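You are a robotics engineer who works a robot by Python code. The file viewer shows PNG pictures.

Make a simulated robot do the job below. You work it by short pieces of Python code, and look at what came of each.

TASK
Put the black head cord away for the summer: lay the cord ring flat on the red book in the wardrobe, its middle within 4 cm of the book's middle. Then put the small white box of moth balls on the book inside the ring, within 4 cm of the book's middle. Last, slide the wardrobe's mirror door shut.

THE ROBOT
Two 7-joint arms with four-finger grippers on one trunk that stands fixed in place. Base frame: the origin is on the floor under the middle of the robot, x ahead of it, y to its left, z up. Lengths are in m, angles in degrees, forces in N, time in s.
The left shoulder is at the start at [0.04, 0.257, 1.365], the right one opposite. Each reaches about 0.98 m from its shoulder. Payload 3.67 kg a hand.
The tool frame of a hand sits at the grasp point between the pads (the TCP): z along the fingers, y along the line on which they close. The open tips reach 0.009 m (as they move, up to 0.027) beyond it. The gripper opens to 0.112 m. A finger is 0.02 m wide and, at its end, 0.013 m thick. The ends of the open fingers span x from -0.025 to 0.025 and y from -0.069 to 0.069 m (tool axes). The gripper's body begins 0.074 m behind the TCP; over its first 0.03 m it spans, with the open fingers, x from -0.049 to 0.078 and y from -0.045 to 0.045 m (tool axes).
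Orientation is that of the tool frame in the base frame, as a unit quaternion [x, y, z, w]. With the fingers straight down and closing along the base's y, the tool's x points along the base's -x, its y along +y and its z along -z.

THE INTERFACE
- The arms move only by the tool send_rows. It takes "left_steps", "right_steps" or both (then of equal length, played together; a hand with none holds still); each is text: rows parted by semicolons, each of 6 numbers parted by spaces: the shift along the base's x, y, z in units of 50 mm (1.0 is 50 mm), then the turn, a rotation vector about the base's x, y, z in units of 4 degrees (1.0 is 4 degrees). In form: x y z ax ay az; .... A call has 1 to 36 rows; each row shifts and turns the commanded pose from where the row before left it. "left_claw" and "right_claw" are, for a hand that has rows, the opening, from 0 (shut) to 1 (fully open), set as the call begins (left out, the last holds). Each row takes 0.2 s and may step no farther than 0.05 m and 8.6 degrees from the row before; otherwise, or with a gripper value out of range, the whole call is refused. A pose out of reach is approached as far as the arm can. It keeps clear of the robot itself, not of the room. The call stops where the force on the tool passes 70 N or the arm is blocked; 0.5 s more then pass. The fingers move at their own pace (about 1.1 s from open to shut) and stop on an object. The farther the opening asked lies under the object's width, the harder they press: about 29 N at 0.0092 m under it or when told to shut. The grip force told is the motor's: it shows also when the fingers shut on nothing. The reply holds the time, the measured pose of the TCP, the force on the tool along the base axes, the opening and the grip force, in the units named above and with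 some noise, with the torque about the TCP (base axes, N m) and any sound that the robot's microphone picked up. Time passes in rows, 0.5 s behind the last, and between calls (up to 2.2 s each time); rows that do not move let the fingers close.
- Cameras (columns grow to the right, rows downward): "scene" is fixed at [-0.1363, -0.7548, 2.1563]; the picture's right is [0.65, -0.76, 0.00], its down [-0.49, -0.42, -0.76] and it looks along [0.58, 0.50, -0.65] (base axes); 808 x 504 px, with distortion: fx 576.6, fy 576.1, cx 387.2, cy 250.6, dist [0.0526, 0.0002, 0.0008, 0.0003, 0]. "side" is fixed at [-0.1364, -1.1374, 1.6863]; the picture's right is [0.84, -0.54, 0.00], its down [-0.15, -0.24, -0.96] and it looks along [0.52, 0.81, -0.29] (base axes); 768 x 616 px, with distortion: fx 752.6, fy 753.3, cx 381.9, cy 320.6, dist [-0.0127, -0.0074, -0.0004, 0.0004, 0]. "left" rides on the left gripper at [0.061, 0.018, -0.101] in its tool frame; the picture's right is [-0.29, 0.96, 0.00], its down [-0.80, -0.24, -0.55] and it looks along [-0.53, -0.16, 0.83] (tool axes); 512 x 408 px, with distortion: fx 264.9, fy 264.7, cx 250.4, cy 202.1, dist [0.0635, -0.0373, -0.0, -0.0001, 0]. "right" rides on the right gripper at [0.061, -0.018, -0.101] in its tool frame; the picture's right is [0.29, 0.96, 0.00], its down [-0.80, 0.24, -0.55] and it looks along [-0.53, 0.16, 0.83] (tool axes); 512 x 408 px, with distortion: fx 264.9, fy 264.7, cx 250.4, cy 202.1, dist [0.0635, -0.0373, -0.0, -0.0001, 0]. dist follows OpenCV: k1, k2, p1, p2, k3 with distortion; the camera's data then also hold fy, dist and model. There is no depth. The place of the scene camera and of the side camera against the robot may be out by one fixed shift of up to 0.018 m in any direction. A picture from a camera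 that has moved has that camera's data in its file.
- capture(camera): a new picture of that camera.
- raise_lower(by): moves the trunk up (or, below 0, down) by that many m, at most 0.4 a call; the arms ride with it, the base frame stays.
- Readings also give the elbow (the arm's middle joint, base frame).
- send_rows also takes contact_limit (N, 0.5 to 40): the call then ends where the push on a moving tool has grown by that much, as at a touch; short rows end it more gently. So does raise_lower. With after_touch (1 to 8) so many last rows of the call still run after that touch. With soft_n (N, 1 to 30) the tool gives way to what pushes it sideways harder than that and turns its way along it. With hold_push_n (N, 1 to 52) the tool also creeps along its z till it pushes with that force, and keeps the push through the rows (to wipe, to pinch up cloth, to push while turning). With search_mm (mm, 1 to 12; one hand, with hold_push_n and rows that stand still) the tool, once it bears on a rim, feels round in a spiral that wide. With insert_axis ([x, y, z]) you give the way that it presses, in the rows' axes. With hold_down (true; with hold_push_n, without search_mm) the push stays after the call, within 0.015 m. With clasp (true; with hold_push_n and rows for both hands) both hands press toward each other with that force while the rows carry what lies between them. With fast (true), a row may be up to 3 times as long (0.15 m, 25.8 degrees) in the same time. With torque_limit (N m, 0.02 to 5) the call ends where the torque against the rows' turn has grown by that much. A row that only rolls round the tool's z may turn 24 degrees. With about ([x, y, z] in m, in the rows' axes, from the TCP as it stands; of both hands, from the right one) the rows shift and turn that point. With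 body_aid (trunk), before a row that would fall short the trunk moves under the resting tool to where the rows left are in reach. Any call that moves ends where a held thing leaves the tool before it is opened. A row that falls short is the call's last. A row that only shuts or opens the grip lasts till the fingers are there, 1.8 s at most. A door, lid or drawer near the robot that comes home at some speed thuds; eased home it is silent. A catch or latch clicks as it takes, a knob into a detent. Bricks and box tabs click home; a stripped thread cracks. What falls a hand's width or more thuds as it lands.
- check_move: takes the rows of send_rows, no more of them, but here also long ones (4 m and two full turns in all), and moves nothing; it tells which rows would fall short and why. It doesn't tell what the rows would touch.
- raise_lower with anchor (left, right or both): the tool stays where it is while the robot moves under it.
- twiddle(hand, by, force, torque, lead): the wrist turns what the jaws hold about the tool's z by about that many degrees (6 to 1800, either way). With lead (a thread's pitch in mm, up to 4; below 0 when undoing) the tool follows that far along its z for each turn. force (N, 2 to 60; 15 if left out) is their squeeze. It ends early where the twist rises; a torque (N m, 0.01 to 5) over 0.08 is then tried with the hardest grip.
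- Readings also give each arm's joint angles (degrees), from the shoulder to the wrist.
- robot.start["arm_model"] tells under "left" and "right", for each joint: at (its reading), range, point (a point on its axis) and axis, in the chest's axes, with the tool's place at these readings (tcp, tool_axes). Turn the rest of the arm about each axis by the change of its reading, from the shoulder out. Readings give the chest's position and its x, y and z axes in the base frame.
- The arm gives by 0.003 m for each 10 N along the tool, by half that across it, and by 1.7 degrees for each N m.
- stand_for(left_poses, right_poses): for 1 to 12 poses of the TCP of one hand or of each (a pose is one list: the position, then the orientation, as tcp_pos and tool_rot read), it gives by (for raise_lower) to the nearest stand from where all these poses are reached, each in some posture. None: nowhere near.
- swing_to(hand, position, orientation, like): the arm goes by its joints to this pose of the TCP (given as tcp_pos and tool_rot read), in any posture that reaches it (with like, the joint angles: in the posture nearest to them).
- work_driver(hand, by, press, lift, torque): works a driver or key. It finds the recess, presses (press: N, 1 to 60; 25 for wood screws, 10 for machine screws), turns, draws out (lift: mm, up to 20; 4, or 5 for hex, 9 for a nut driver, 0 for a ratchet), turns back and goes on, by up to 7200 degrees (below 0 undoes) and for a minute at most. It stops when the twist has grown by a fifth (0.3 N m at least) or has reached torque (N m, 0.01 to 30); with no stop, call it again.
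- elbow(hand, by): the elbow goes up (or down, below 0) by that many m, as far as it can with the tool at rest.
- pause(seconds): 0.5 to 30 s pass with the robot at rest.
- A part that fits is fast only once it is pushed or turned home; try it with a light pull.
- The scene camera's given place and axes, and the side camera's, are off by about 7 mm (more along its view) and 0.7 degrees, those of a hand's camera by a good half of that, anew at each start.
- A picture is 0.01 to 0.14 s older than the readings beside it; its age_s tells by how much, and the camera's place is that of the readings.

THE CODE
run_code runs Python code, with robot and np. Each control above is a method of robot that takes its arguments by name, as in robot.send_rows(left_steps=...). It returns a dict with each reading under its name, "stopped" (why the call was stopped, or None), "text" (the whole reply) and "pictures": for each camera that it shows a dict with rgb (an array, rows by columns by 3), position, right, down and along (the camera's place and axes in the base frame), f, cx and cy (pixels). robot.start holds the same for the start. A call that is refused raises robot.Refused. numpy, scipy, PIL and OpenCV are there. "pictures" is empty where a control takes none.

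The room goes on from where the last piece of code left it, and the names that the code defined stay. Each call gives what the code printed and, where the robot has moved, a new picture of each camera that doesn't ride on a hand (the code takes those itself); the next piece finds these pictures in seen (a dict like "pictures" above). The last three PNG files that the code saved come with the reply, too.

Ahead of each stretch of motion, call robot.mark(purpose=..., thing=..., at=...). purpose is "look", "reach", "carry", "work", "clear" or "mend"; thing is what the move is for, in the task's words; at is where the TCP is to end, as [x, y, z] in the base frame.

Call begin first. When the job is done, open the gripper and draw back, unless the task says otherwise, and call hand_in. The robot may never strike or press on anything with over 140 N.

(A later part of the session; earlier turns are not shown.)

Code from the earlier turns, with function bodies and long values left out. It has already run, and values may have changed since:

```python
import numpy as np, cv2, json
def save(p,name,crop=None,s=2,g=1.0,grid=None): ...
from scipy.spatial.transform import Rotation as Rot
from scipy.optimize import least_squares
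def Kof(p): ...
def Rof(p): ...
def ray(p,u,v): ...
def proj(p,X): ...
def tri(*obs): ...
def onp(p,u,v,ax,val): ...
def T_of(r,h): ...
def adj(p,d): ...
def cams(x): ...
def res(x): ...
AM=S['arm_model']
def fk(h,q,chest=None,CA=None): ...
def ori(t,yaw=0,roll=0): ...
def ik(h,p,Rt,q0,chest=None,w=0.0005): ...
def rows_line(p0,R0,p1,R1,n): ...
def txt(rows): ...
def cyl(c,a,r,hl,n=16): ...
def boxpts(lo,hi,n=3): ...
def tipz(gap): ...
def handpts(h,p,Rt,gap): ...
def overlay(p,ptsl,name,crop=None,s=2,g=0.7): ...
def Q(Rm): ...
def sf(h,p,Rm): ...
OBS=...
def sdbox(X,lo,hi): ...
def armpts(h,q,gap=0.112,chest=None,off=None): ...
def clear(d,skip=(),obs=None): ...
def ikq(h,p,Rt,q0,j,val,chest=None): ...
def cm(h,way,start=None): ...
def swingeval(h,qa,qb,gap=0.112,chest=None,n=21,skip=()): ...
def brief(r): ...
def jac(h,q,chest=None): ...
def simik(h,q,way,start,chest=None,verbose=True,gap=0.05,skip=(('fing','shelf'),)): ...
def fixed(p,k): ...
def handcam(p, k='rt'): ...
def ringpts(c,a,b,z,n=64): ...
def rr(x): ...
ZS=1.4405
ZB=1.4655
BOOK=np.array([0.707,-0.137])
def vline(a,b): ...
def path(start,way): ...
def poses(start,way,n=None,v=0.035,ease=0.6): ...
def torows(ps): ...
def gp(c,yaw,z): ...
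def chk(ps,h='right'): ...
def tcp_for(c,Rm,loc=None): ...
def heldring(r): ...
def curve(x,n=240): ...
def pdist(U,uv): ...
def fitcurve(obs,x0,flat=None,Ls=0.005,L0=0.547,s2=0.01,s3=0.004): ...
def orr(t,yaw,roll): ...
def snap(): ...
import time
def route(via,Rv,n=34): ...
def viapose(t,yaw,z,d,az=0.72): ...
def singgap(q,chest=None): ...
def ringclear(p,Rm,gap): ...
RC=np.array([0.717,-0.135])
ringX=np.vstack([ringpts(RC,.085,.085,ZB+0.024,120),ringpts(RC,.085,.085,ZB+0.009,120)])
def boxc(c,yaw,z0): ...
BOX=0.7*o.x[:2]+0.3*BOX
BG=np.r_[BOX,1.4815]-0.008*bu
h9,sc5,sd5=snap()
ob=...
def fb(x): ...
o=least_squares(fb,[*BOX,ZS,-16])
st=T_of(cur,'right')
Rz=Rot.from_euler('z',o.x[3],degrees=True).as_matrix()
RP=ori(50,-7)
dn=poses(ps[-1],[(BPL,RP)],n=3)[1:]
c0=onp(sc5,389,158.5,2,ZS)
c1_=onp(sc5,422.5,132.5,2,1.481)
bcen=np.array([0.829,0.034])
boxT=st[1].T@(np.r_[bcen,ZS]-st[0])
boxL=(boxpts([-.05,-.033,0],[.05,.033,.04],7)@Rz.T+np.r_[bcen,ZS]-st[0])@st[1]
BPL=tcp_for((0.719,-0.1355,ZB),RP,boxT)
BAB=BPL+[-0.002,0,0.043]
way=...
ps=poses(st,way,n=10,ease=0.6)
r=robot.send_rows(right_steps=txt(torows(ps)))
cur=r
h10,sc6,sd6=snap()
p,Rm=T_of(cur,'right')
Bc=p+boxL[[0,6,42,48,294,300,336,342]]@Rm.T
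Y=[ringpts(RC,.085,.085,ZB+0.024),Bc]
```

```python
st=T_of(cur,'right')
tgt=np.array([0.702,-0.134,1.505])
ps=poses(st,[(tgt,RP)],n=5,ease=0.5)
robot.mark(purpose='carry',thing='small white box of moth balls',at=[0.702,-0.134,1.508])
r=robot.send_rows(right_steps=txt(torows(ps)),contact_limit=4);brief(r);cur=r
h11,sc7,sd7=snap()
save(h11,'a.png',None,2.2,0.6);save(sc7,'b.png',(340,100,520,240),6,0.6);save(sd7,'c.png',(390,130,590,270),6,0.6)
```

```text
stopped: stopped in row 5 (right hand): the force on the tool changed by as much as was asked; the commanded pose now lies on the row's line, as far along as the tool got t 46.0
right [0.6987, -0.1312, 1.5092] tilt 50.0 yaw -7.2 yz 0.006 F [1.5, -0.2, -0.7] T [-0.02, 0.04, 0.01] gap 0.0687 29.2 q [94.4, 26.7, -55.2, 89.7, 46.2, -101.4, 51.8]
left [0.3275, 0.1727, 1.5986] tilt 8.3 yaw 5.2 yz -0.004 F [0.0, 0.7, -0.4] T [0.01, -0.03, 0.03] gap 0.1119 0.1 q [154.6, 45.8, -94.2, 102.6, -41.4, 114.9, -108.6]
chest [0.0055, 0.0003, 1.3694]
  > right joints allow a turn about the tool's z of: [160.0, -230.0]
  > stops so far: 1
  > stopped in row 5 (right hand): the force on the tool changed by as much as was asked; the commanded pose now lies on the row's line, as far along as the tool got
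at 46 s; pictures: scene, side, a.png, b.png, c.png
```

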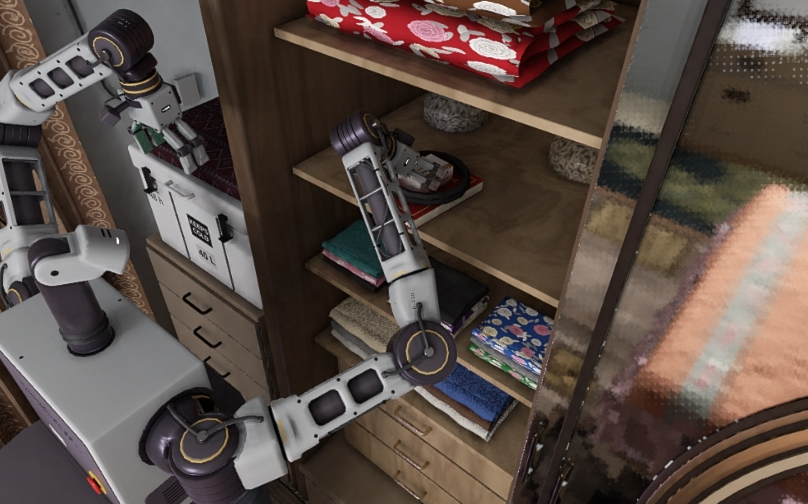

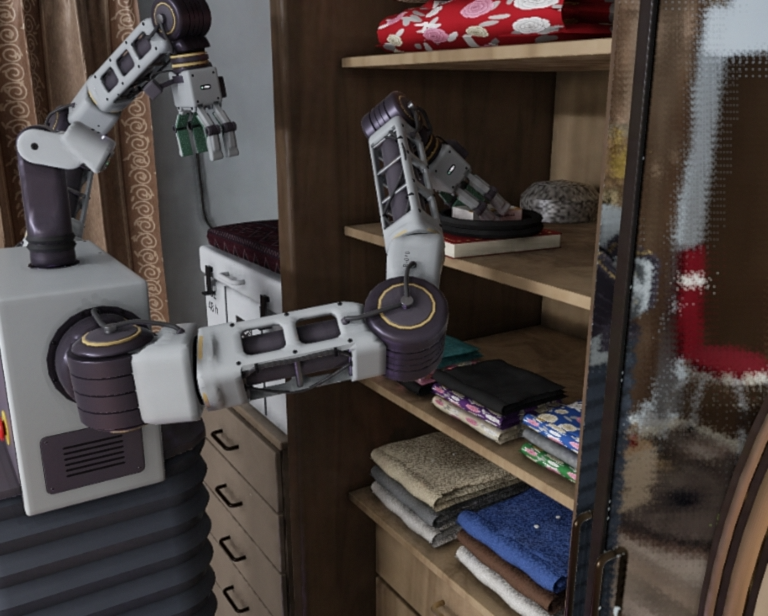

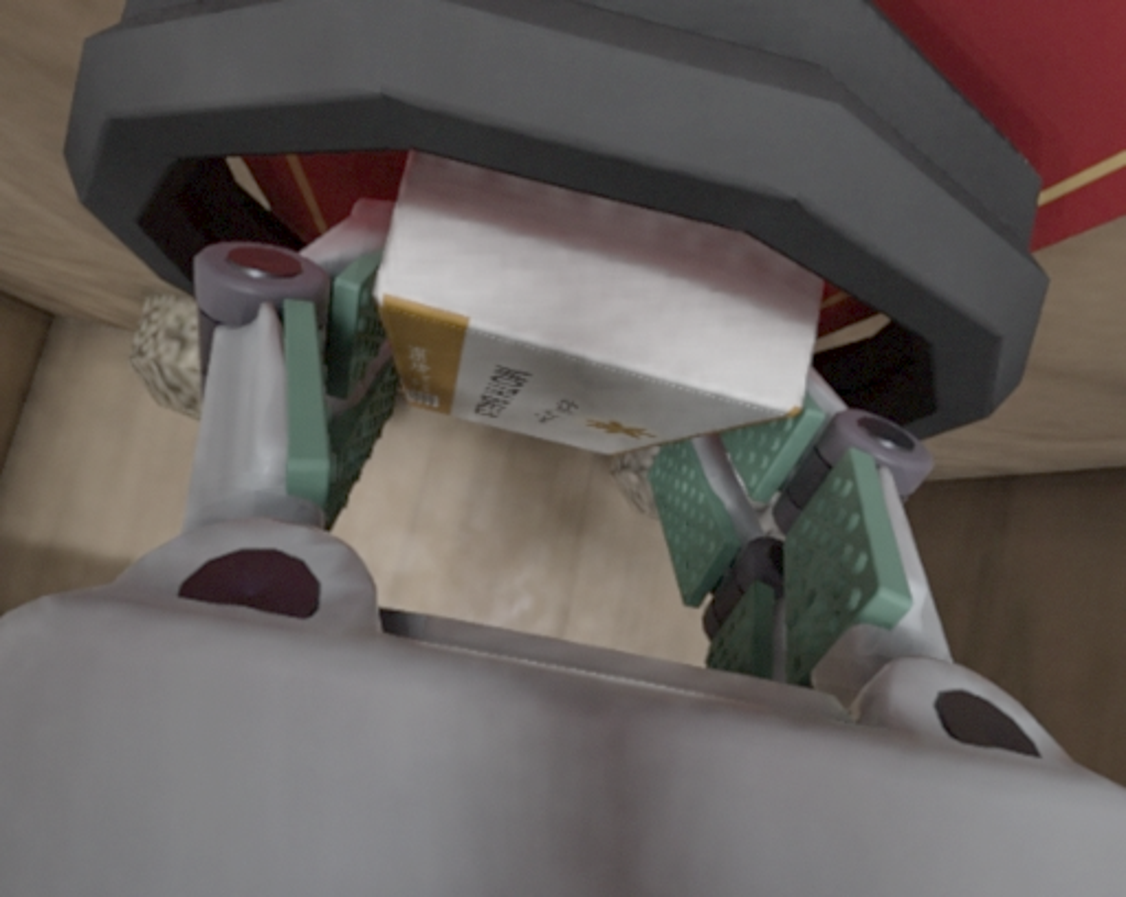

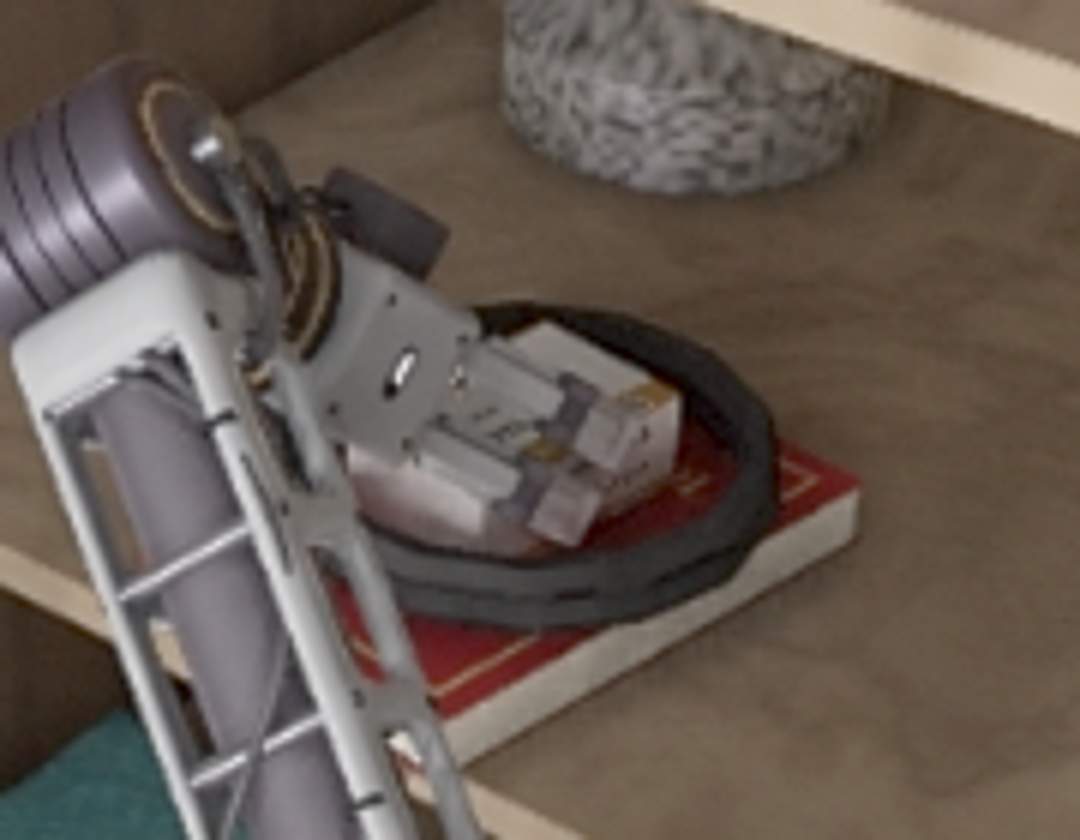

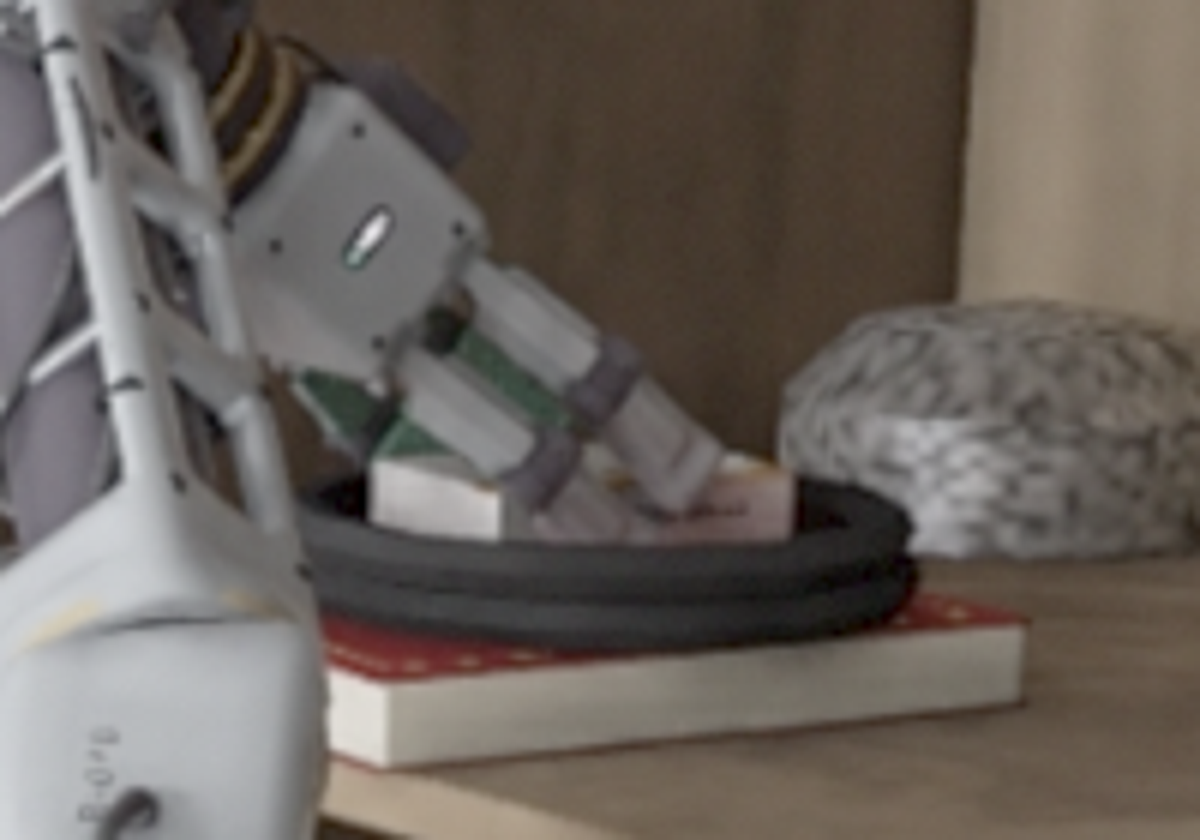

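```python
st=T_of(cur,'right')
OUT=np.array([0.61,-0.16,1.56])
robot.mark(purpose='clear',thing='small white box of moth balls',at=[float(v) for v in OUT])
r=robot.send_rows(right_steps='0 0 0 0 0 0',right_claw=0.73);brief(r);cur=r
st=T_of(cur,'right')
ps=poses(st,[(st[0]+[-0.004,0,0.022],ori(51,-7)),(st[0]+[-0.022,0,0.046],ori(54,-7)),(OUT,ori(60,-6))],n=6,ease=0.5)
for p,Rm in ps: print(p,ringclear(p,Rm,0.082))
simik('right',cur['right_joint angles'],[(p,Rm,1) for p,Rm in ps[1:]],st,chest=cur['chest position'],gap=0.082)
if r['right_finger_gap']>0.078:
    r=robot.send_rows(right_steps=txt(torows(ps)));brief(r);cur=r
h12,sc8,sd8=snap()
save(h12,'a.png',None,2.2,0.6,20);save(sc8,'b.png',(340,100,520,240),6,0.6,10);save(sd8,'c.png',(390,130,590,270),6,0.6,10)
```

```text
stopped: None t 47.2
right [0.7002, -0.1306, 1.5099] tilt 49.9 yaw -6.9 yz 0.006 F [-0.1, 0.1, 0.6] T [0.01, -0.01, -0.01] gap 0.0813 0.0 q [94.5, 26.3, -55.3, 89.2, 46.2, -101.4, 51.7]
left [0.3272, 0.1725, 1.5987] tilt 8.3 yaw 5.2 yz -0.004 F [0.1, -0.4, 0.6] T [-0.02, 0.01, 0.03] gap 0.1119 0.1 q [154.6, 45.8, -94.2, 102.6, -41.4, 114.9, -108.6]
chest [0.0053, 0.0003, 1.3695]
  > right joints allow a turn about the tool's z of: [160.0, -230.0]
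  > stops so far: 1
[ 0.7002 -0.1306  1.5099] {'fing': 0.005, 'body': 0.034, 'cam': 0.047}
[ 0.698  -0.1306  1.5254] {'fing': 0.017, 'body': 0.049, 'cam': 0.057}
[ 0.6887 -0.1306  1.547 ] {'fing': 0.027, 'body': 0.07, 'cam': 0.074}
[ 0.6701 -0.1314  1.5571] {'fing': 0.03, 'body': 0.083, 'cam': 0.092}
[ 0.6485 -0.1389  1.559 ] {'fing': 0.03, 'body': 0.094, 'cam': 0.108}
[ 0.6267 -0.1503  1.5598] {'fing': 0.031, 'body': 0.108, 'cam': 0.125}
[ 0.61 -0.16  1.56] {'fing': 0.033, 'body': 0.119, 'cam': 0.138}
   [ 0.698  -0.1306  1.5254] [  96.   26.  -55.   88.   46. -102.   51.] err 0.000 elbow [ 0.3652 -0.3832  1.4181] (0.027, 'fing', 'book')
   [ 0.6887 -0.1306  1.547 ] [  98.   26.  -55.   89.   46. -103.   51.] err 0.000 elbow [ 0.3635 -0.3831  1.4276] (0.046, 'wrist', 'upper')
   [ 0.6701 -0.1314  1.5571] [  98.   27.  -54.   93.   45. -104.   52.] err 0.000 elbow [ 0.3598 -0.392   1.4281] (0.059, 'fing', 'book')
   [ 0.6485 -0.1389  1.559 ] [  97.   30.  -53.   99.   45. -105.   54.] err 0.000 elbow [ 0.3535 -0.4078  1.423 ] (0.061, 'fing', 'book')
   [ 0.6267 -0.1503  1.5598] [  96.   33.  -52.  104.   46. -105.   55.] err 0.000 elbow [ 0.3453 -0.4252  1.4176] (0.062, 'fing', 'book')
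   [ 0.61 -0.16  1.56] [  95.   36.  -51.  108.   47. -106.   55.] err 0.000 elbow [ 0.3381 -0.4385  1.4136] (0.062, 'fing', 'book')
stopped: None t 49.0
right [0.6096, -0.161, 1.5568] tilt 59.8 yaw -6.1 yz -0.004 F [0.7, -0.2, -1.2] T [-0.01, 0.0, -0.03] gap 0.0813 0.0 q [94.9, 35.9, -50.6, 108.6, 46.6, -106.0, 55.0]
left [0.3276, 0.1723, 1.5987] tilt 8.0 yaw 5.2 yz -0.004 F [0.0, -0.5, -0.2] T [0.0, 0.0, 0.02] gap 0.1119 0.0 q [154.5, 45.7, -94.3, 102.4, -41.5, 114.9, -108.7]
chest [0.0058, 0.0002, 1.3695]
  > right joints allow a turn about the tool's z of: [130.0, -240.0]
  > stops so far: 1
at 49 s; pictures: scene, side, a.png, b.png, c.png
```

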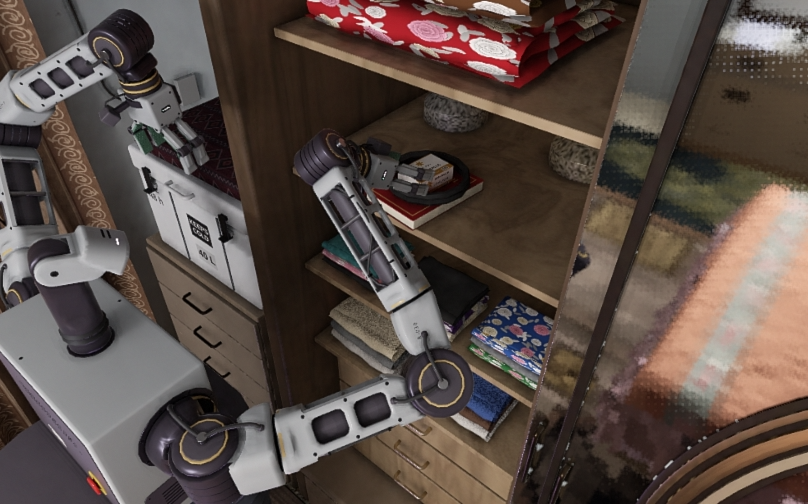

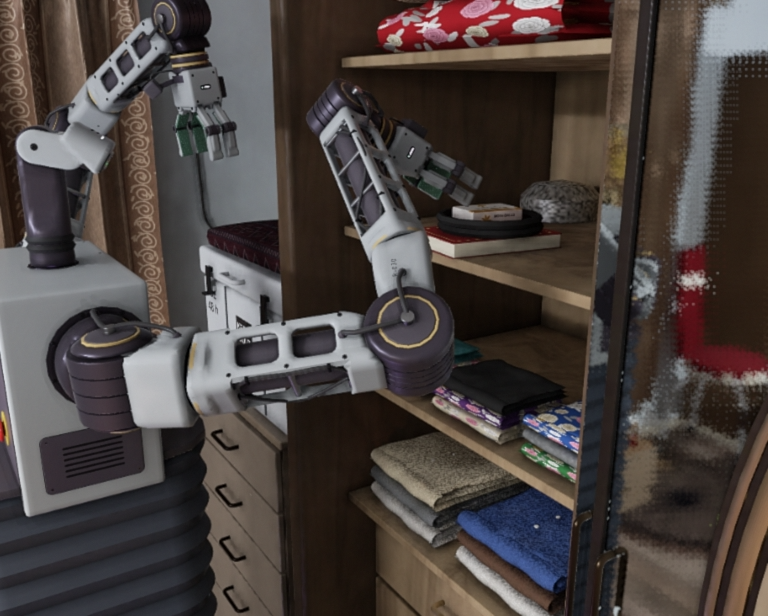

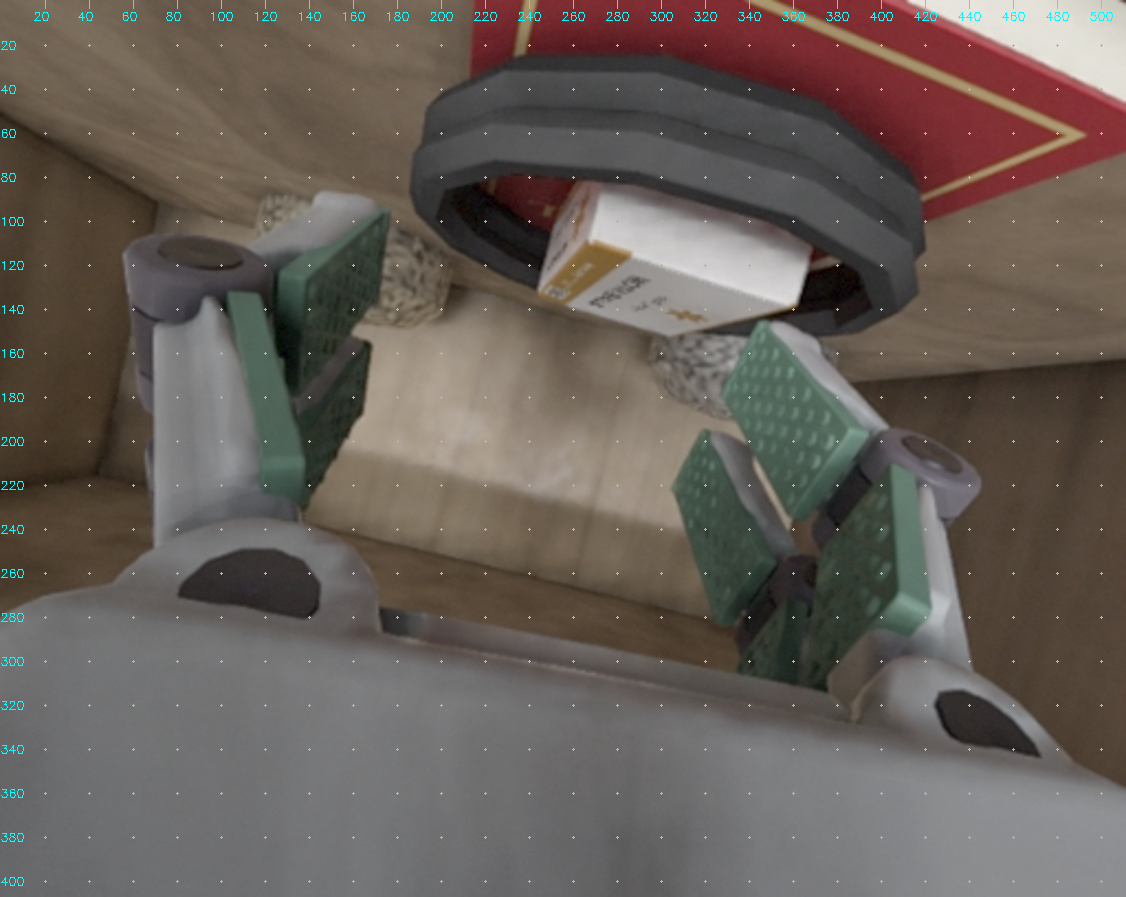

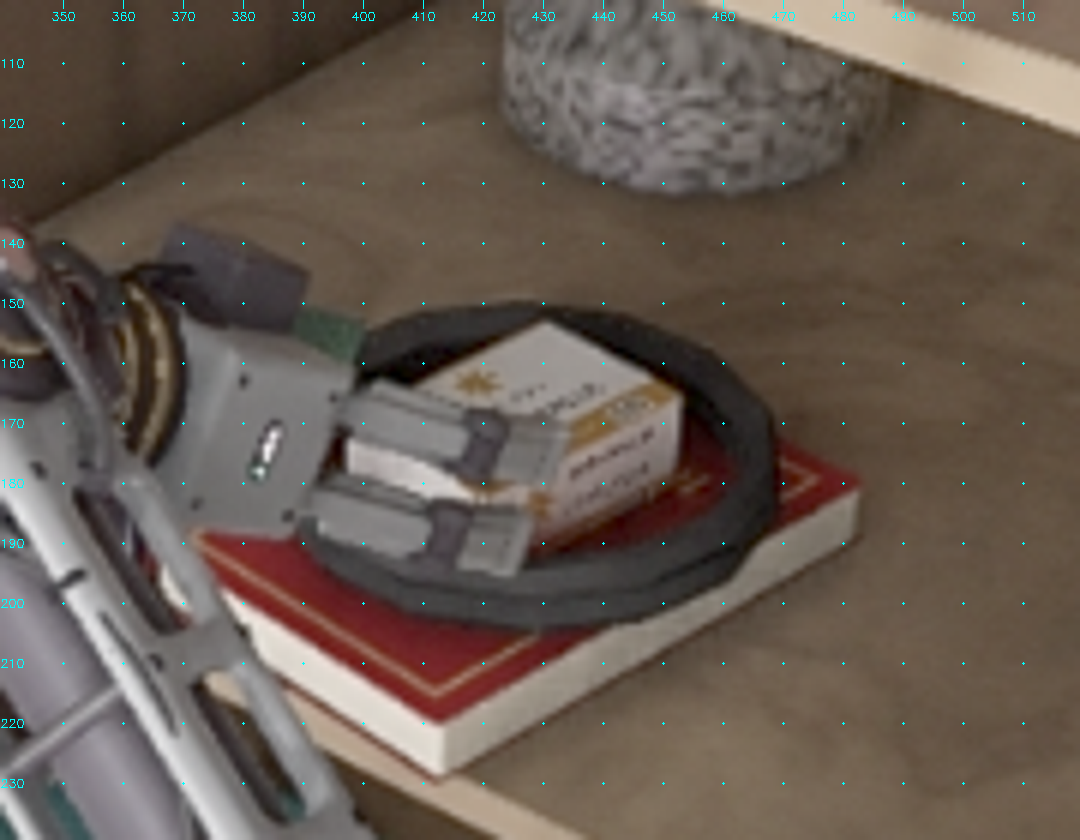

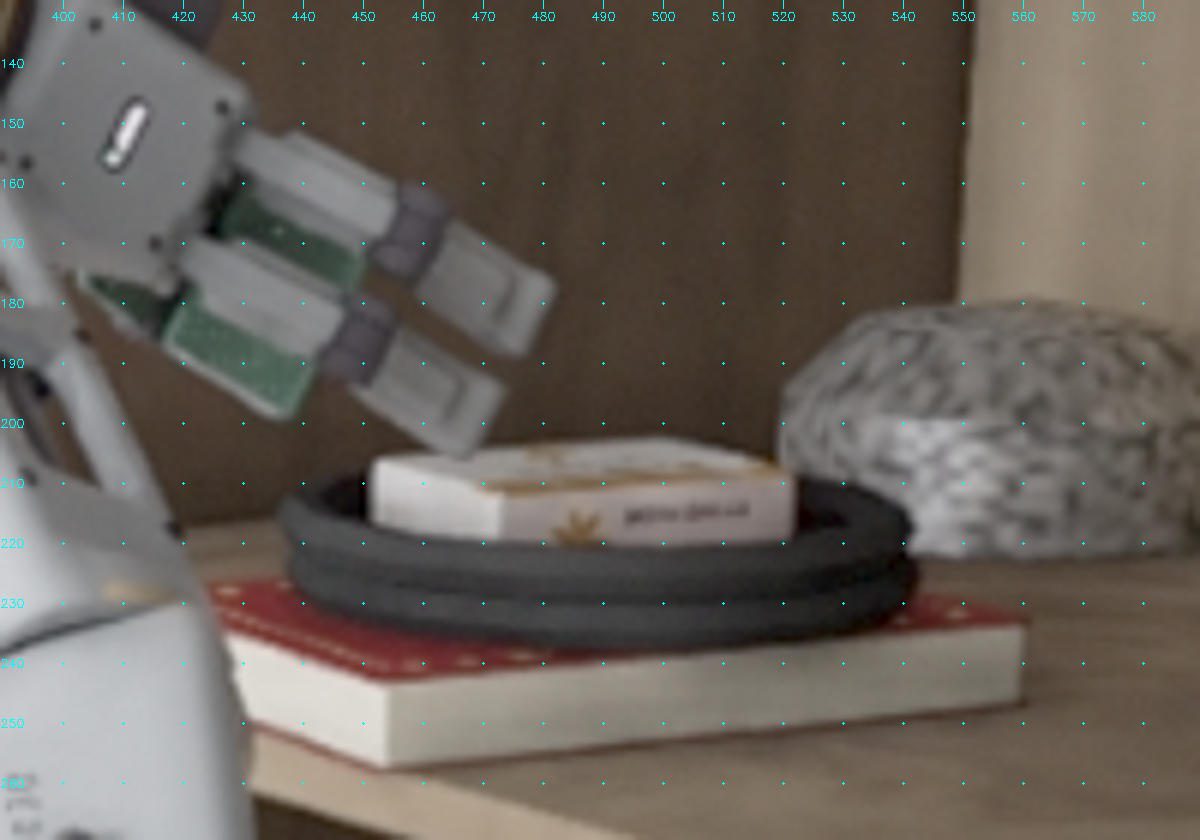

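```python
a=tri((sc8,453,165.5),(sd8,521.7,208.5),(h12,244.5,132));b=tri((sd8,451.5,206),(h12,360.5,139),(sc8,397.5,171));print(a,b,(a[0]+b[0])/2, np.linalg.norm(((a[0]+b[0])/2)[:2]-BOOK))
st=T_of(cur,'right')
OBS['h1']=([0.509,-0.569,1.003],[0.545,-0.557,1.183])
OBS['chest']=([-0.16,-0.17,1.1],[0.16,0.17,1.47]);OBS['ped']=([-0.25,-0.2,0.2],[0.17,0.2,1.12])
ZH=1.125
for tt in(90,75):
    HPRE=np.array([0.43,-0.585,ZH]);RH=ori(tt,0)
    psT=poses(st,[((0.52,-0.25,1.52),ori(66,-5)),((0.45,-0.45,1.30),ori(0.5*(tt+75),-2)),(HPRE,RH)],n=18,ease=0.6)
    print('tilt',tt)
    q=simik('right',cur['right_joint angles'],[(p,Rm,2) for p,Rm in psT[2::2]],st,chest=cur['chest position'],gap=0.0,skip=('chest','ped'))
    slide=[((0.505,-0.588,ZH),RH,2)]+[((0.505,y,ZH),RH,3) for y in np.linspace(-0.588,0.119,8)[1:]]
    sk=[(k,n) for k in('upper',) for n in('chest','ped')]+['h1']
    simik('right',q,slide,psT[-1],chest=cur['chest position'],gap=0.0,skip=sk)
```

```text
(array([ 0.7574, -0.1742,  1.5036]), [array([-0.2,  0. ]), array([0.1, 0.8]), array([-0.4,  1.4])]) (array([ 0.6629, -0.0989,  1.5067]), [array([-0.3,  0.4]), array([-1.7, -1. ]), array([-0.3, -0.6])]) [ 0.7101 -0.1366  1.5051] 0.003150604417839473
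tilt 90
   [ 0.5748 -0.1902  1.5483] [  92.   43.  -47.  117.   49. -107.   56.] err 0.000 elbow [ 0.3154 -0.4746  1.398 ] (0.048, 'fing', 'book')
   [ 0.5303 -0.2346  1.5285] [  86.   54.  -41.  129.   52. -104.   57.] err 0.000 elbow [ 0.2657 -0.5268  1.3752] (0.047, 'fing', 'book')
   [ 0.5003 -0.2892  1.491 ] [ 74.  74. -33. 140.  56. -89.  58.] err 0.000 elbow [ 0.156  -0.5883  1.3601] (0.067, 'fing', 'book')
   [ 0.4763 -0.3499  1.4261] [ 67. 112. -42. 144.  52. -51.  70.] err 0.071 elbow [-0.0533 -0.588   1.432 ] (0.076, 'fing', 'shelf')
   [ 0.4585 -0.4118  1.3478] [ 76. 128. -74. 144.  19. -29.  83.] err 0.114 elbow [-0.1432 -0.5504  1.4199] (0.051, 'fing', 'rdoor')
   [ 0.4461 -0.4698  1.276 ] [  93.  132. -106.  144.   -9.  -17.   89.] err 0.028 elbow [-0.1704 -0.5361  1.3442] (0.061, 'fing', 'rdoor')
   [ 0.4371 -0.5201  1.2123] [ 111.  140. -126.  136.  -23.   -3.   87.] err 0.000 elbow [-0.1874 -0.5012  1.2587] (0.053, 'fing', 'h1')
   [ 0.432  -0.5596  1.1598] [ 122.  146. -134.  126.  -27.    9.   82.] err 0.000 elbow [-0.1833 -0.4693  1.1982] (0.049, 'fing', 'h1')
   [ 0.43  -0.585  1.125] [ 128.  147. -137.  119.  -25.   16.   76.] err 0.014 elbow [-0.1681 -0.4645  1.1741] (0.037, 'fing', 'h2')
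   [ 0.505 -0.588  1.125] [ 138.  138. -145.  112.  -25.    8.   77.] err 0.000 elbow [-0.1049 -0.5029  1.1618] (0.011, 'fing', 'fdoor')
   [ 0.505 -0.487  1.125] [ 138.  142. -147.  125.  -28.   -4.   73.] err 0.069 elbow [-0.1169 -0.4836  1.1485] (0.012, 'fing', 'rdoor')
   [ 0.505 -0.386  1.125] [ 138.  145. -147.  137.  -41.  -17.   76.] err 0.189 elbow [-0.1244 -0.473   1.1432] (0.021, 'fing', 'rdoor')
   [ 0.505 -0.285  1.125] [  99.   73. -145.  136.  -45.  -75.  123.] err 0.000 elbow [ 0.1639 -0.5854  1.3575] (0.066, 'fing', 'lower')
   [ 0.505 -0.184  1.125] [  90.   52. -135.  135.  -34.  -92.  120.] err 0.000 elbow [ 0.2757 -0.5175  1.343 ] (0.066, 'fing', 'lower')
   [ 0.505 -0.083  1.125] [  83.   34. -125.  129.  -25. -102.  115.] err 0.000 elbow [ 0.3426 -0.4303  1.3113] (0.066, 'fing', 'lower')
   [0.505 0.018 1.125] [  78.   18. -117.  119.  -20. -107.  111.] err 0.000 elbow [ 0.3741 -0.3369  1.2815] (0.066, 'fing', 'lower')
   [0.505 0.119 1.125] [  75.    3. -112.  105.  -16. -108.  108.] err 0.000 elbow [ 0.3778 -0.2435  1.2596] (0.022, 'fing', 'side')
tilt 75
   [ 0.5748 -0.1902  1.5483] [  92.   43.  -47.  117.   49. -106.   56.] err 0.000 elbow [ 0.315  -0.475   1.3977] (0.048, 'fing', 'book')
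   [ 0.5303 -0.2346  1.5285] [  86.   54.  -41.  129.   52. -104.   57.] err 0.000 elbow [ 0.2652 -0.5272  1.375 ] (0.047, 'fing', 'book')
   [ 0.5003 -0.2892  1.491 ] [ 74.  74. -33. 140.  57. -89.  58.] err 0.000 elbow [ 0.1591 -0.5873  1.3601] (0.067, 'fing', 'book')
   [ 0.4763 -0.3499  1.4261] [ 67. 110. -40. 144.  57. -53.  66.] err 0.056 elbow [-0.0441 -0.591   1.4291] (0.075, 'fing', 'shelf')
   [ 0.4585 -0.4118  1.3478] [ 72. 128. -67. 144.  35. -30.  73.] err 0.098 elbow [-0.1367 -0.551   1.4361] (0.052, 'fing', 'rdoor')
   [ 0.4461 -0.4698  1.276 ] [ 80. 131. -90. 144.  15. -18.  76.] err 0.032 elbow [-0.1595 -0.5425  1.4015] (0.058, 'fing', 'rdoor')
   [ 0.4371 -0.5201  1.2123] [  89.  132. -107.  138.    5.   -9.   74.] err 0.000 elbow [-0.1705 -0.5368  1.3613] (0.057, 'fing', 'h1')
   [ 0.432  -0.5596  1.1598] [  97.  132. -118.  130.   -0.   -1.   72.] err 0.000 elbow [-0.171  -0.5337  1.3258] (0.046, 'fing', 'h1')
   [ 0.43  -0.585  1.125] [ 102.  132. -124.  123.   -2.    3.   70.] err 0.000 elbow [-0.1666 -0.5328  1.3029] (0.032, 'fing', 'h2')
   [ 0.505 -0.588  1.125] [ 111.  121. -130.  116.   -1.   -2.   72.] err 0.000 elbow [-0.0986 -0.5698  1.2903] (0.007, 'fing', 'rdoor')
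   [ 0.505 -0.487  1.125] [ 119.  123. -140.  129.   -5.  -16.   70.] err 0.000 elbow [-0.0993 -0.5607  1.2601] (0.007, 'fing', 'rdoor')
   [ 0.505 -0.386  1.125] [ 120.  112. -147.  138.  -23.  -34.   90.] err 0.039 elbow [-0.0449 -0.5873  1.2853] (0.052, 'fing', 'lower')
   [ 0.505 -0.285  1.125] [ 109.   81. -147.  142.  -26.  -63.  110.] err 0.000 elbow [ 0.1176 -0.5992  1.3626] (0.059, 'fing', 'lower')
   [ 0.505 -0.184  1.125] [ 100.   55. -136.  141.  -15.  -83.  117.] err 0.000 elbow [ 0.2604 -0.5309  1.3788] (0.061, 'fing', 'lower')
   [ 0.505 -0.083  1.125] [  92.   36. -125.  135.   -4.  -96.  117.] err 0.000 elbow [ 0.3429 -0.4377  1.3576] (0.061, 'fing', 'lower')
   [0.505 0.018 1.125] [  87.   19. -117.  124.    2. -102.  115.] err 0.000 elbow [ 0.3818 -0.3407  1.3308] (0.061, 'fing', 'lower')
   [0.505 0.119 1.125] [  83.    3. -111.  110.    6. -104.  113.] err 0.000 elbow [ 0.3896 -0.2459  1.3092] (0.022, 'body', 'side')
at 49 s; pictures: none, as the robot has not moved
```

```python
print('chest top front right',tri((sc8,205,362),(sd8,146,279)),'bottom',onp(sd8,163,481,1,-0.14))
for uv in[(207,432),(212,520),(215,600)]: print(uv,[onp(sd8,*uv,1,y) for y in(-0.2,-0.15,-0.1)])
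save(sd8,'a.png',(0,230,330,616),3,0.5,20);save(sc8,'b.png',(0,260,340,504),3.5,0.5,20)
```

```text
chest top front right (array([ 0.1111, -0.1784,  1.4666]), [array([-0.1,  0.1]), array([ 0.2, -0. ])]) bottom [ 0.1177 -0.14    1.1565]
(207, 432) [array([ 0.1689, -0.2   ,  1.2454]), array([ 0.1853, -0.15  ,  1.2213]), array([ 0.2016, -0.1   ,  1.1972])]
(212, 520) [array([ 0.1664, -0.2   ,  1.1073]), array([ 0.1826, -0.15  ,  1.0758]), array([ 0.1988, -0.1   ,  1.0444])]
(215, 600) [array([ 0.1614, -0.2   ,  0.9732]), array([ 0.1774, -0.15  ,  0.9345]), array([ 0.1933, -0.1   ,  0.8959])]
at 49 s; pictures: a.png, b.png
```

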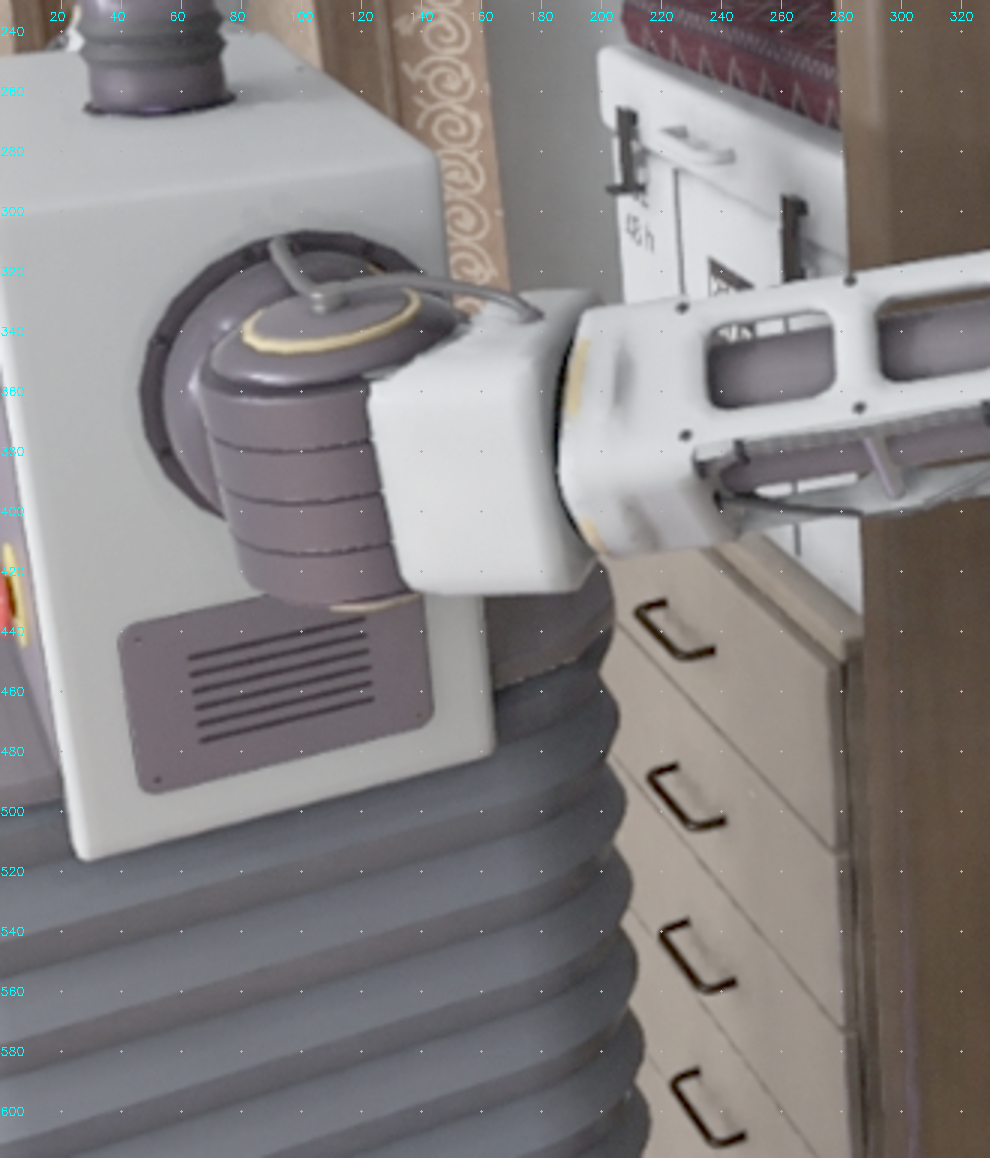

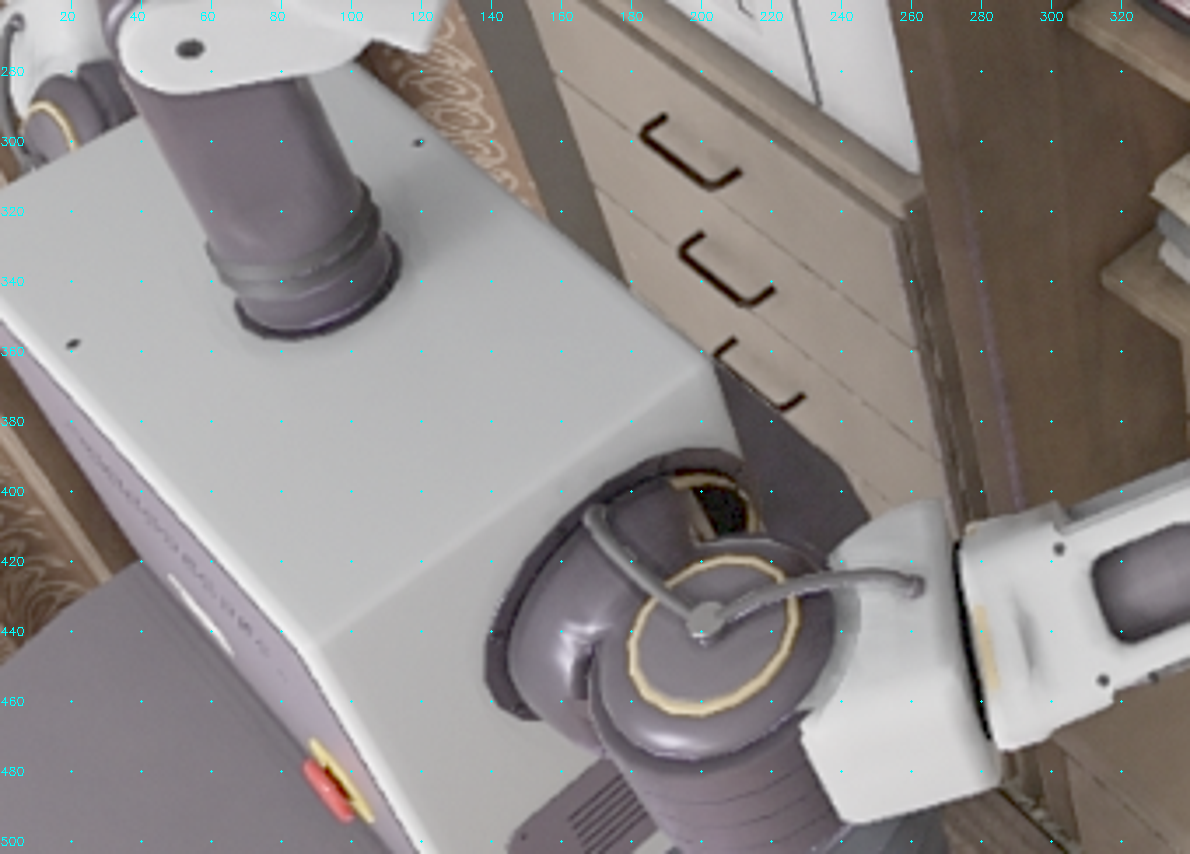

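```python
rgR=np.array(AM['right']['range'])
def track(q,ps,chest,sub=2):
    q=np.array(q,float);off=ps[0][0]-fk('right',q,chest)[0];Qs=[q.copy()];E=0
    for (p0,R0),(p1,R1) in zip(ps[:-1],ps[1:]):
        rv=Rot.from_matrix(R1@R0.T).as_rotvec()
        for k in np.linspace(0,1,sub+1)[1:]:
            pt=p0+(p1-p0)*k-off;Rt=Rot.from_rotvec(rv*k).as_matrix()@R0
            for it in range(2):
                a,b,J=jac('right',q,chest);e=np.r_[pt-a,0.3*Rot.from_matrix(Rt@b.T).as_rotvec()];J[3:]*=0.3
                q=np.clip(q+np.degrees(J.T@np.linalg.solve(J@J.T+1e-4*np.eye(6),e)),rgR[:,0],rgR[:,1])
            E=max(E,np.linalg.norm(e))
        Qs.append(q.copy())
    return np.array(Qs),E
def selfobs(D): return {'chest':([-0.1,-0.18,1.18-D],[0.115,0.18,1.47-D]),'ped':([-0.3,-0.16,0.2],[0.205,0.16,1.2-D])}
def summ(Qs,E,chest,D):
    m=np.minimum(Qs-rgR[:,0],rgR[:,1]-Qs).min(0)
    c=min(clear(armpts('right',q,0.0,chest),obs=selfobs(D))[0] for q in Qs[::3])
    return 'err %.3f margins %s q2max %.0f self %s'%(E,np.round(m),Qs[:,1].max(),c)
ch=np.array(cur['chest position']);t0=time.time()
for D in(0,0.12,0.24):
  for tt in(50,65,85):
   for y0,y1 in[(0,15),(-20,15)]:
    ZH=1.14
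    chD=ch-[0,0,D]
    p1=poses(st,[((0.53,-0.30,1.53),ori(0.5*(60+tt),-8))],n=5)
    Q1,E1=track(cur['right_joint angles'],p1,ch)
    s2=(p1[-1][0]-[0,0,D],p1[-1][1])
    p2=poses(s2,[((0.49,-0.46,0.5*(s2[0][2]+ZH)),ori(tt,y0*0.7)),((0.45,-0.575,ZH),ori(tt,y0))],n=12)
    p3=poses(p2[-1],[((0.50,-0.588,ZH),ori(tt,y0))],n=2)[1:]
    p4=poses(p3[-1],[((0.50,0.119,ZH),ori(tt,y1))],n=16,ease=0)[1:]
    Q2,E2=track(Q1[-1],p2+p3+p4,chD)
    print(D,tt,y0,summ(Q2,max(E1,E2),chD,D),np.round(Q2[14]),np.round(Q2[-1]))
print(time.time()-t0)
```

```text
0 50 0 err 0.003 margins [84. 24. 60.  0. 78.  7. 91.] q2max 123 self (0.036, 'upper', 'chest') [ 56. 113. -77. 118.  79. -18.  16.] [ 69.  16. -87. 117.  21. -90.  81.]
0 50 -20 err 0.002 margins [84. 27. 64.  0. 91.  7. 92.] q2max 120 self (0.036, 'upper', 'chest') [ 57. 111. -76. 124.  40. -35.  68.] [ 64.  16. -83. 117.  18. -91.  77.]
0 65 0 err 0.019 margins [54. 22.  4.  0. 94. 14. 58.] q2max 125 self (0.03, 'upper', 'chest') [  80.  115. -103.  119.   35.   -6.   49.] [  96.   11. -114.  120.   18.  -84.  112.]
0 65 -20 err 0.021 margins [ 86.  26.  48.   0. 103.  14.  73.] q2max 121 self (0.038, 'upper', 'chest') [ 69. 111. -95. 127.   1. -34.  96.] [ 69.  17. -94. 120.   2. -89.  88.]
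0 85 0 err 0.161 margins [ 41.   6.   0.   0. 113.  21.  53.] q2max 141 self (0.031, 'upper', 'chest') [ 129.  133. -139.  116.  -34.    5.   93.] [  82.   11. -116.  117.  -13.  -94.  111.]
0 85 -20 err 0.051 margins [ 90.  27.  40.   0. 114.  23.  37.] q2max 120 self (0.031, 'fore', 'ped') [  66.  107. -104.  124.  -44.  -48.  133.] [  62.   18. -100.  117.  -27.  -87.   93.]
0.12 50 0 err 0.018 margins [84. 21. 73.  0. 66.  7. 97.] q2max 126 self (0.033, 'upper', 'chest') [ 66. 117. -68. 119.  94. -35.   6.] [ 75.  13. -74. 119.  32. -99.  75.]
0.12 50 -20 err 0.019 margins [84. 23. 73.  0. 87.  7. 97.] q2max 124 self (0.032, 'upper', 'chest') [ 61. 115. -63. 125.  64. -45.  50.] [ 74.  13. -74. 119.  31. -99.  74.]
0.12 65 0 err 0.089 margins [85. 17. 58.  0. 69. 14. 83.] q2max 130 self (0.037, 'upper', 'chest') [ 64. 121. -75. 123.  87. -12.  11.] [ 85.  17. -89. 124.  21. -93.  89.]
0.12 65 -20 err 0.088 margins [ 86.  20.  65.   0. 100.  14.  91.] q2max 127 self (0.036, 'upper', 'chest') [ 68. 118. -76. 131.  33. -35.  72.] [ 75.  16. -82. 124.  15. -95.  80.]
0.12 85 0 err 0.101 margins [ 43.  14.   0.   0. 112.  21.  55.] q2max 133 self (0.029, 'upper', 'chest') [ 103.  124. -111.  123.    2.   -1.   77.] [ 104.   11. -112.  125.    8.  -94.  115.]
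0.12 85 -20 err 0.099 margins [ 90.  20.  49.   0. 114.  21.  59.] q2max 127 self (0.038, 'upper', 'chest') [ 77. 117. -95. 132. -21. -36. 111.] [ 75.  17. -93. 125. -12. -93.  88.]
0.24 50 0 err 0.002 margins [ 82.  24.  81.   5.  59.   7. 100.] q2max 123 self (0.029, 'upper', 'chest') [ 70. 114. -54. 114. 101. -53.   5.] [  88.   10.  -66.  114.   46. -104.   72.]
0.24 50 -20 err 0.001 margins [ 83.  26.  81.   5.  81.   7. 100.] q2max 121 self (0.029, 'upper', 'chest') [ 67. 112. -49. 120.  78. -61.  38.] [  87.   10.  -66.  114.   45. -104.   72.]
0.24 65 0 err 0.040 margins [84. 18. 76.  0. 61. 14. 97.] q2max 129 self (0.032, 'upper', 'chest') [ 76. 120. -65. 120.  98. -32.   5.] [  86.   13.  -71.  121.   29. -100.   75.]
0.24 65 -20 err 0.040 margins [86. 19. 77.  0. 95. 12. 98.] q2max 128 self (0.032, 'upper', 'chest') [ 69. 119. -58. 128.  60. -43.  52.] [  84.   13.  -70.  121.   28. -101.   74.]
0.24 85 0 err 0.137 margins [ 71.  12.  56.   0. 110.  21.  79.] q2max 135 self (0.037, 'upper', 'chest') [ 73. 125. -75. 125.  40.  -1.  59.] [ 98.  17. -90. 126.  13. -94.  93.]
0.24 85 -20 err 0.134 margins [ 88.  16.  67.   0. 114.  18.  84.] q2max 131 self (0.035, 'upper', 'chest') [ 76. 121. -75. 134.  13. -33.  87.] [ 82.  15. -80. 126.   2. -96.  80.]
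2.6306419372558594
at 49 s; pictures: none, as the robot has not moved
```

```python
for ZH in(1.06,1.10):
  for tt in(55,65,75):
   for y0,y1 in[(0,15),(10,15),(-10,15)]:
    p2=poses(st,[((0.535,-0.36,1.55),ori(57,-3)),((0.475,-0.52,1.41),ori(57,y0*0.7)),((0.44,-0.578,ZH+0.02),ori(tt,y0))],n=20)
    p3=poses(p2[-1],[((0.50,-0.588,ZH),ori(tt,y0))],n=2)[1:]
    p4=poses(p3[-1],[((0.50,0.119,ZH),ori(tt,y1))],n=16,ease=0)[1:]
    Q2,E2=track(cur['right_joint angles'],p2+p3+p4,ch)
    print(ZH,tt,y0,summ(Q2,E2,ch,0),np.round(Q2[22]),np.round(Q2[-1]),'q4 transit',round(Q2[:21,3].max()))
```

```text
1.06 55 0 err 0.037 margins [53. 19.  0.  5. 66.  9. 59.] q2max 128 self (0.045, 'upper', 'chest') [  86.  109. -113.  114.   53.  -12.   30.] [  90.    9. -116.  114.   22.  -78.  111.] q4 transit 130
1.06 55 10 err 0.012 margins [59. 21.  2.  6. 46.  9. 61.] q2max 126 self (0.047, 'upper', 'chest') [  85.  109. -112.  109.  118.  -12.  -39.] [  89.   10. -115.  114.   21.  -78.  110.] q4 transit 126
1.06 55 -10 err 0.004 margins [72. 19. 16.  5. 75.  9. 65.] q2max 128 self (0.049, 'upper', 'chest') [  90.  109. -117.  118.   24.  -22.   64.] [  84.   12. -111.  114.   18.  -80.  105.] q4 transit 134
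1.06 65 0 err 0.287 margins [34. 13.  0.  0. 66.  9. 54.] q2max 134 self (0.045, 'upper', 'chest') [ 113.  118. -136.  113.   48.   -7.   22.] [  86.    9. -118.  114.    8.  -84.  114.] q4 transit 131
1.06 65 10 err 0.036 margins [55. 20. 12.  7.  0.  9. 75.] q2max 127 self (0.046, 'wrist', 'ped') [ 115.  117. -135.  108.  128.  -13.  -61.] [ 52.  18. -91. 114. 164.  82. -97.] q4 transit 126
1.06 65 -10 err 0.127 margins [45. 19.  0.  6. 75.  9. 55.] q2max 128 self (0.043, 'wrist', 'ped') [ 117.  119. -140.  117.    8.  -19.   64.] [  84.   10. -117.  114.    7.  -84.  112.] q4 transit 135
1.06 75 0 err 0.468 margins [28.  0.  0.  0. 66.  9. 45.] q2max 147 self (0.04, 'upper', 'chest') [ 123.  124. -145.  111.   53.    2.   10.] [  85.    6. -123.  112.   -3.  -89.  119.] q4 transit 131
1.06 75 10 err 0.093 margins [36.  8.  0.  9.  0.  9. 97.] q2max 139 self (0.042, 'wrist', 'ped') [ 134.  131. -145.  105.  130.  -20.  -75.] [  72.   13. -113.  112.  164.   87.  -74.] q4 transit 127
1.06 75 -10 err 0.342 margins [35.  5.  0.  0. 75.  9. 48.] q2max 142 self (0.036, 'wrist', 'ped') [ 132.  133. -147.  116.    0.  -12.   56.] [  80.    9. -120.  112.   -6.  -89.  115.] q4 transit 135
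1.1 55 0 err 0.006 margins [71. 19. 20.  2. 66.  9. 68.] q2max 128 self (0.052, 'upper', 'chest') [  77.  111. -100.  116.   62.  -13.   25.] [  87.   13. -108.  116.   23.  -81.  103.] q4 transit 130
1.1 55 10 err 0.007 margins [75. 21. 28.  2. 49.  9. 73.] q2max 126 self (0.055, 'upper', 'chest') [  80.  111. -102.  111.  114.  -15.  -33.] [  82.   15. -105.  116.   20.  -83.   99.] q4 transit 126
1.1 55 -10 err 0.004 margins [75. 19. 30.  2. 75.  9. 72.] q2max 128 self (0.053, 'upper', 'chest') [  82.  111. -105.  120.   34.  -23.   57.] [  82.   15. -104.  116.   20.  -83.   98.] q4 transit 134
1.1 65 0 err 0.198 margins [36. 18.  0.  0. 67.  9. 56.] q2max 129 self (0.045, 'wrist', 'ped') [ 104.  117. -125.  116.   53.   -9.   22.] [  91.   10. -116.  117.   13.  -84.  113.] q4 transit 131
1.1 65 10 err 0.044 margins [65. 20. 23.  2.  0.  9. 61.] q2max 127 self (0.042, 'fore', 'ped') [ 105.  116. -124.  111.  126.  -14.  -54.] [  40.   16.  -78.  117.  163.   83. -111.] q4 transit 126
1.1 65 -10 err 0.072 margins [48. 19.  0.  2. 75.  9. 56.] q2max 128 self (0.043, 'wrist', 'ped') [ 108.  118. -129.  121.   15.  -20.   62.] [  90.   10. -116.  117.   13.  -84.  113.] q4 transit 135
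1.1 75 0 err 0.437 margins [28.  0.  0.  0. 67.  9. 47.] q2max 147 self (0.039, 'wrist', 'ped') [ 118.  124. -137.  115.   58.   -1.    8.] [  90.    7. -121.  116.    2.  -89.  119.] q4 transit 131
1.1 75 10 err 0.036 margins [43. 10.  3.  4.  0.  9. 92.] q2max 137 self (0.041, 'wrist', 'ped') [ 127.  128. -138.  109.  130.  -18.  -70.] [  70.   16. -106.  116.  164.   88.  -80.] q4 transit 126
1.1 75 -10 err 0.241 margins [36. 10.  0.  0. 75.  9. 53.] q2max 137 self (0.035, 'wrist', 'ped') [ 127.  130. -142.  119.    5.  -14.   57.] [  84.   10. -117.  116.   -2.  -89.  113.] q4 transit 135
at 49 s; pictures: none, as the robot has not moved
```

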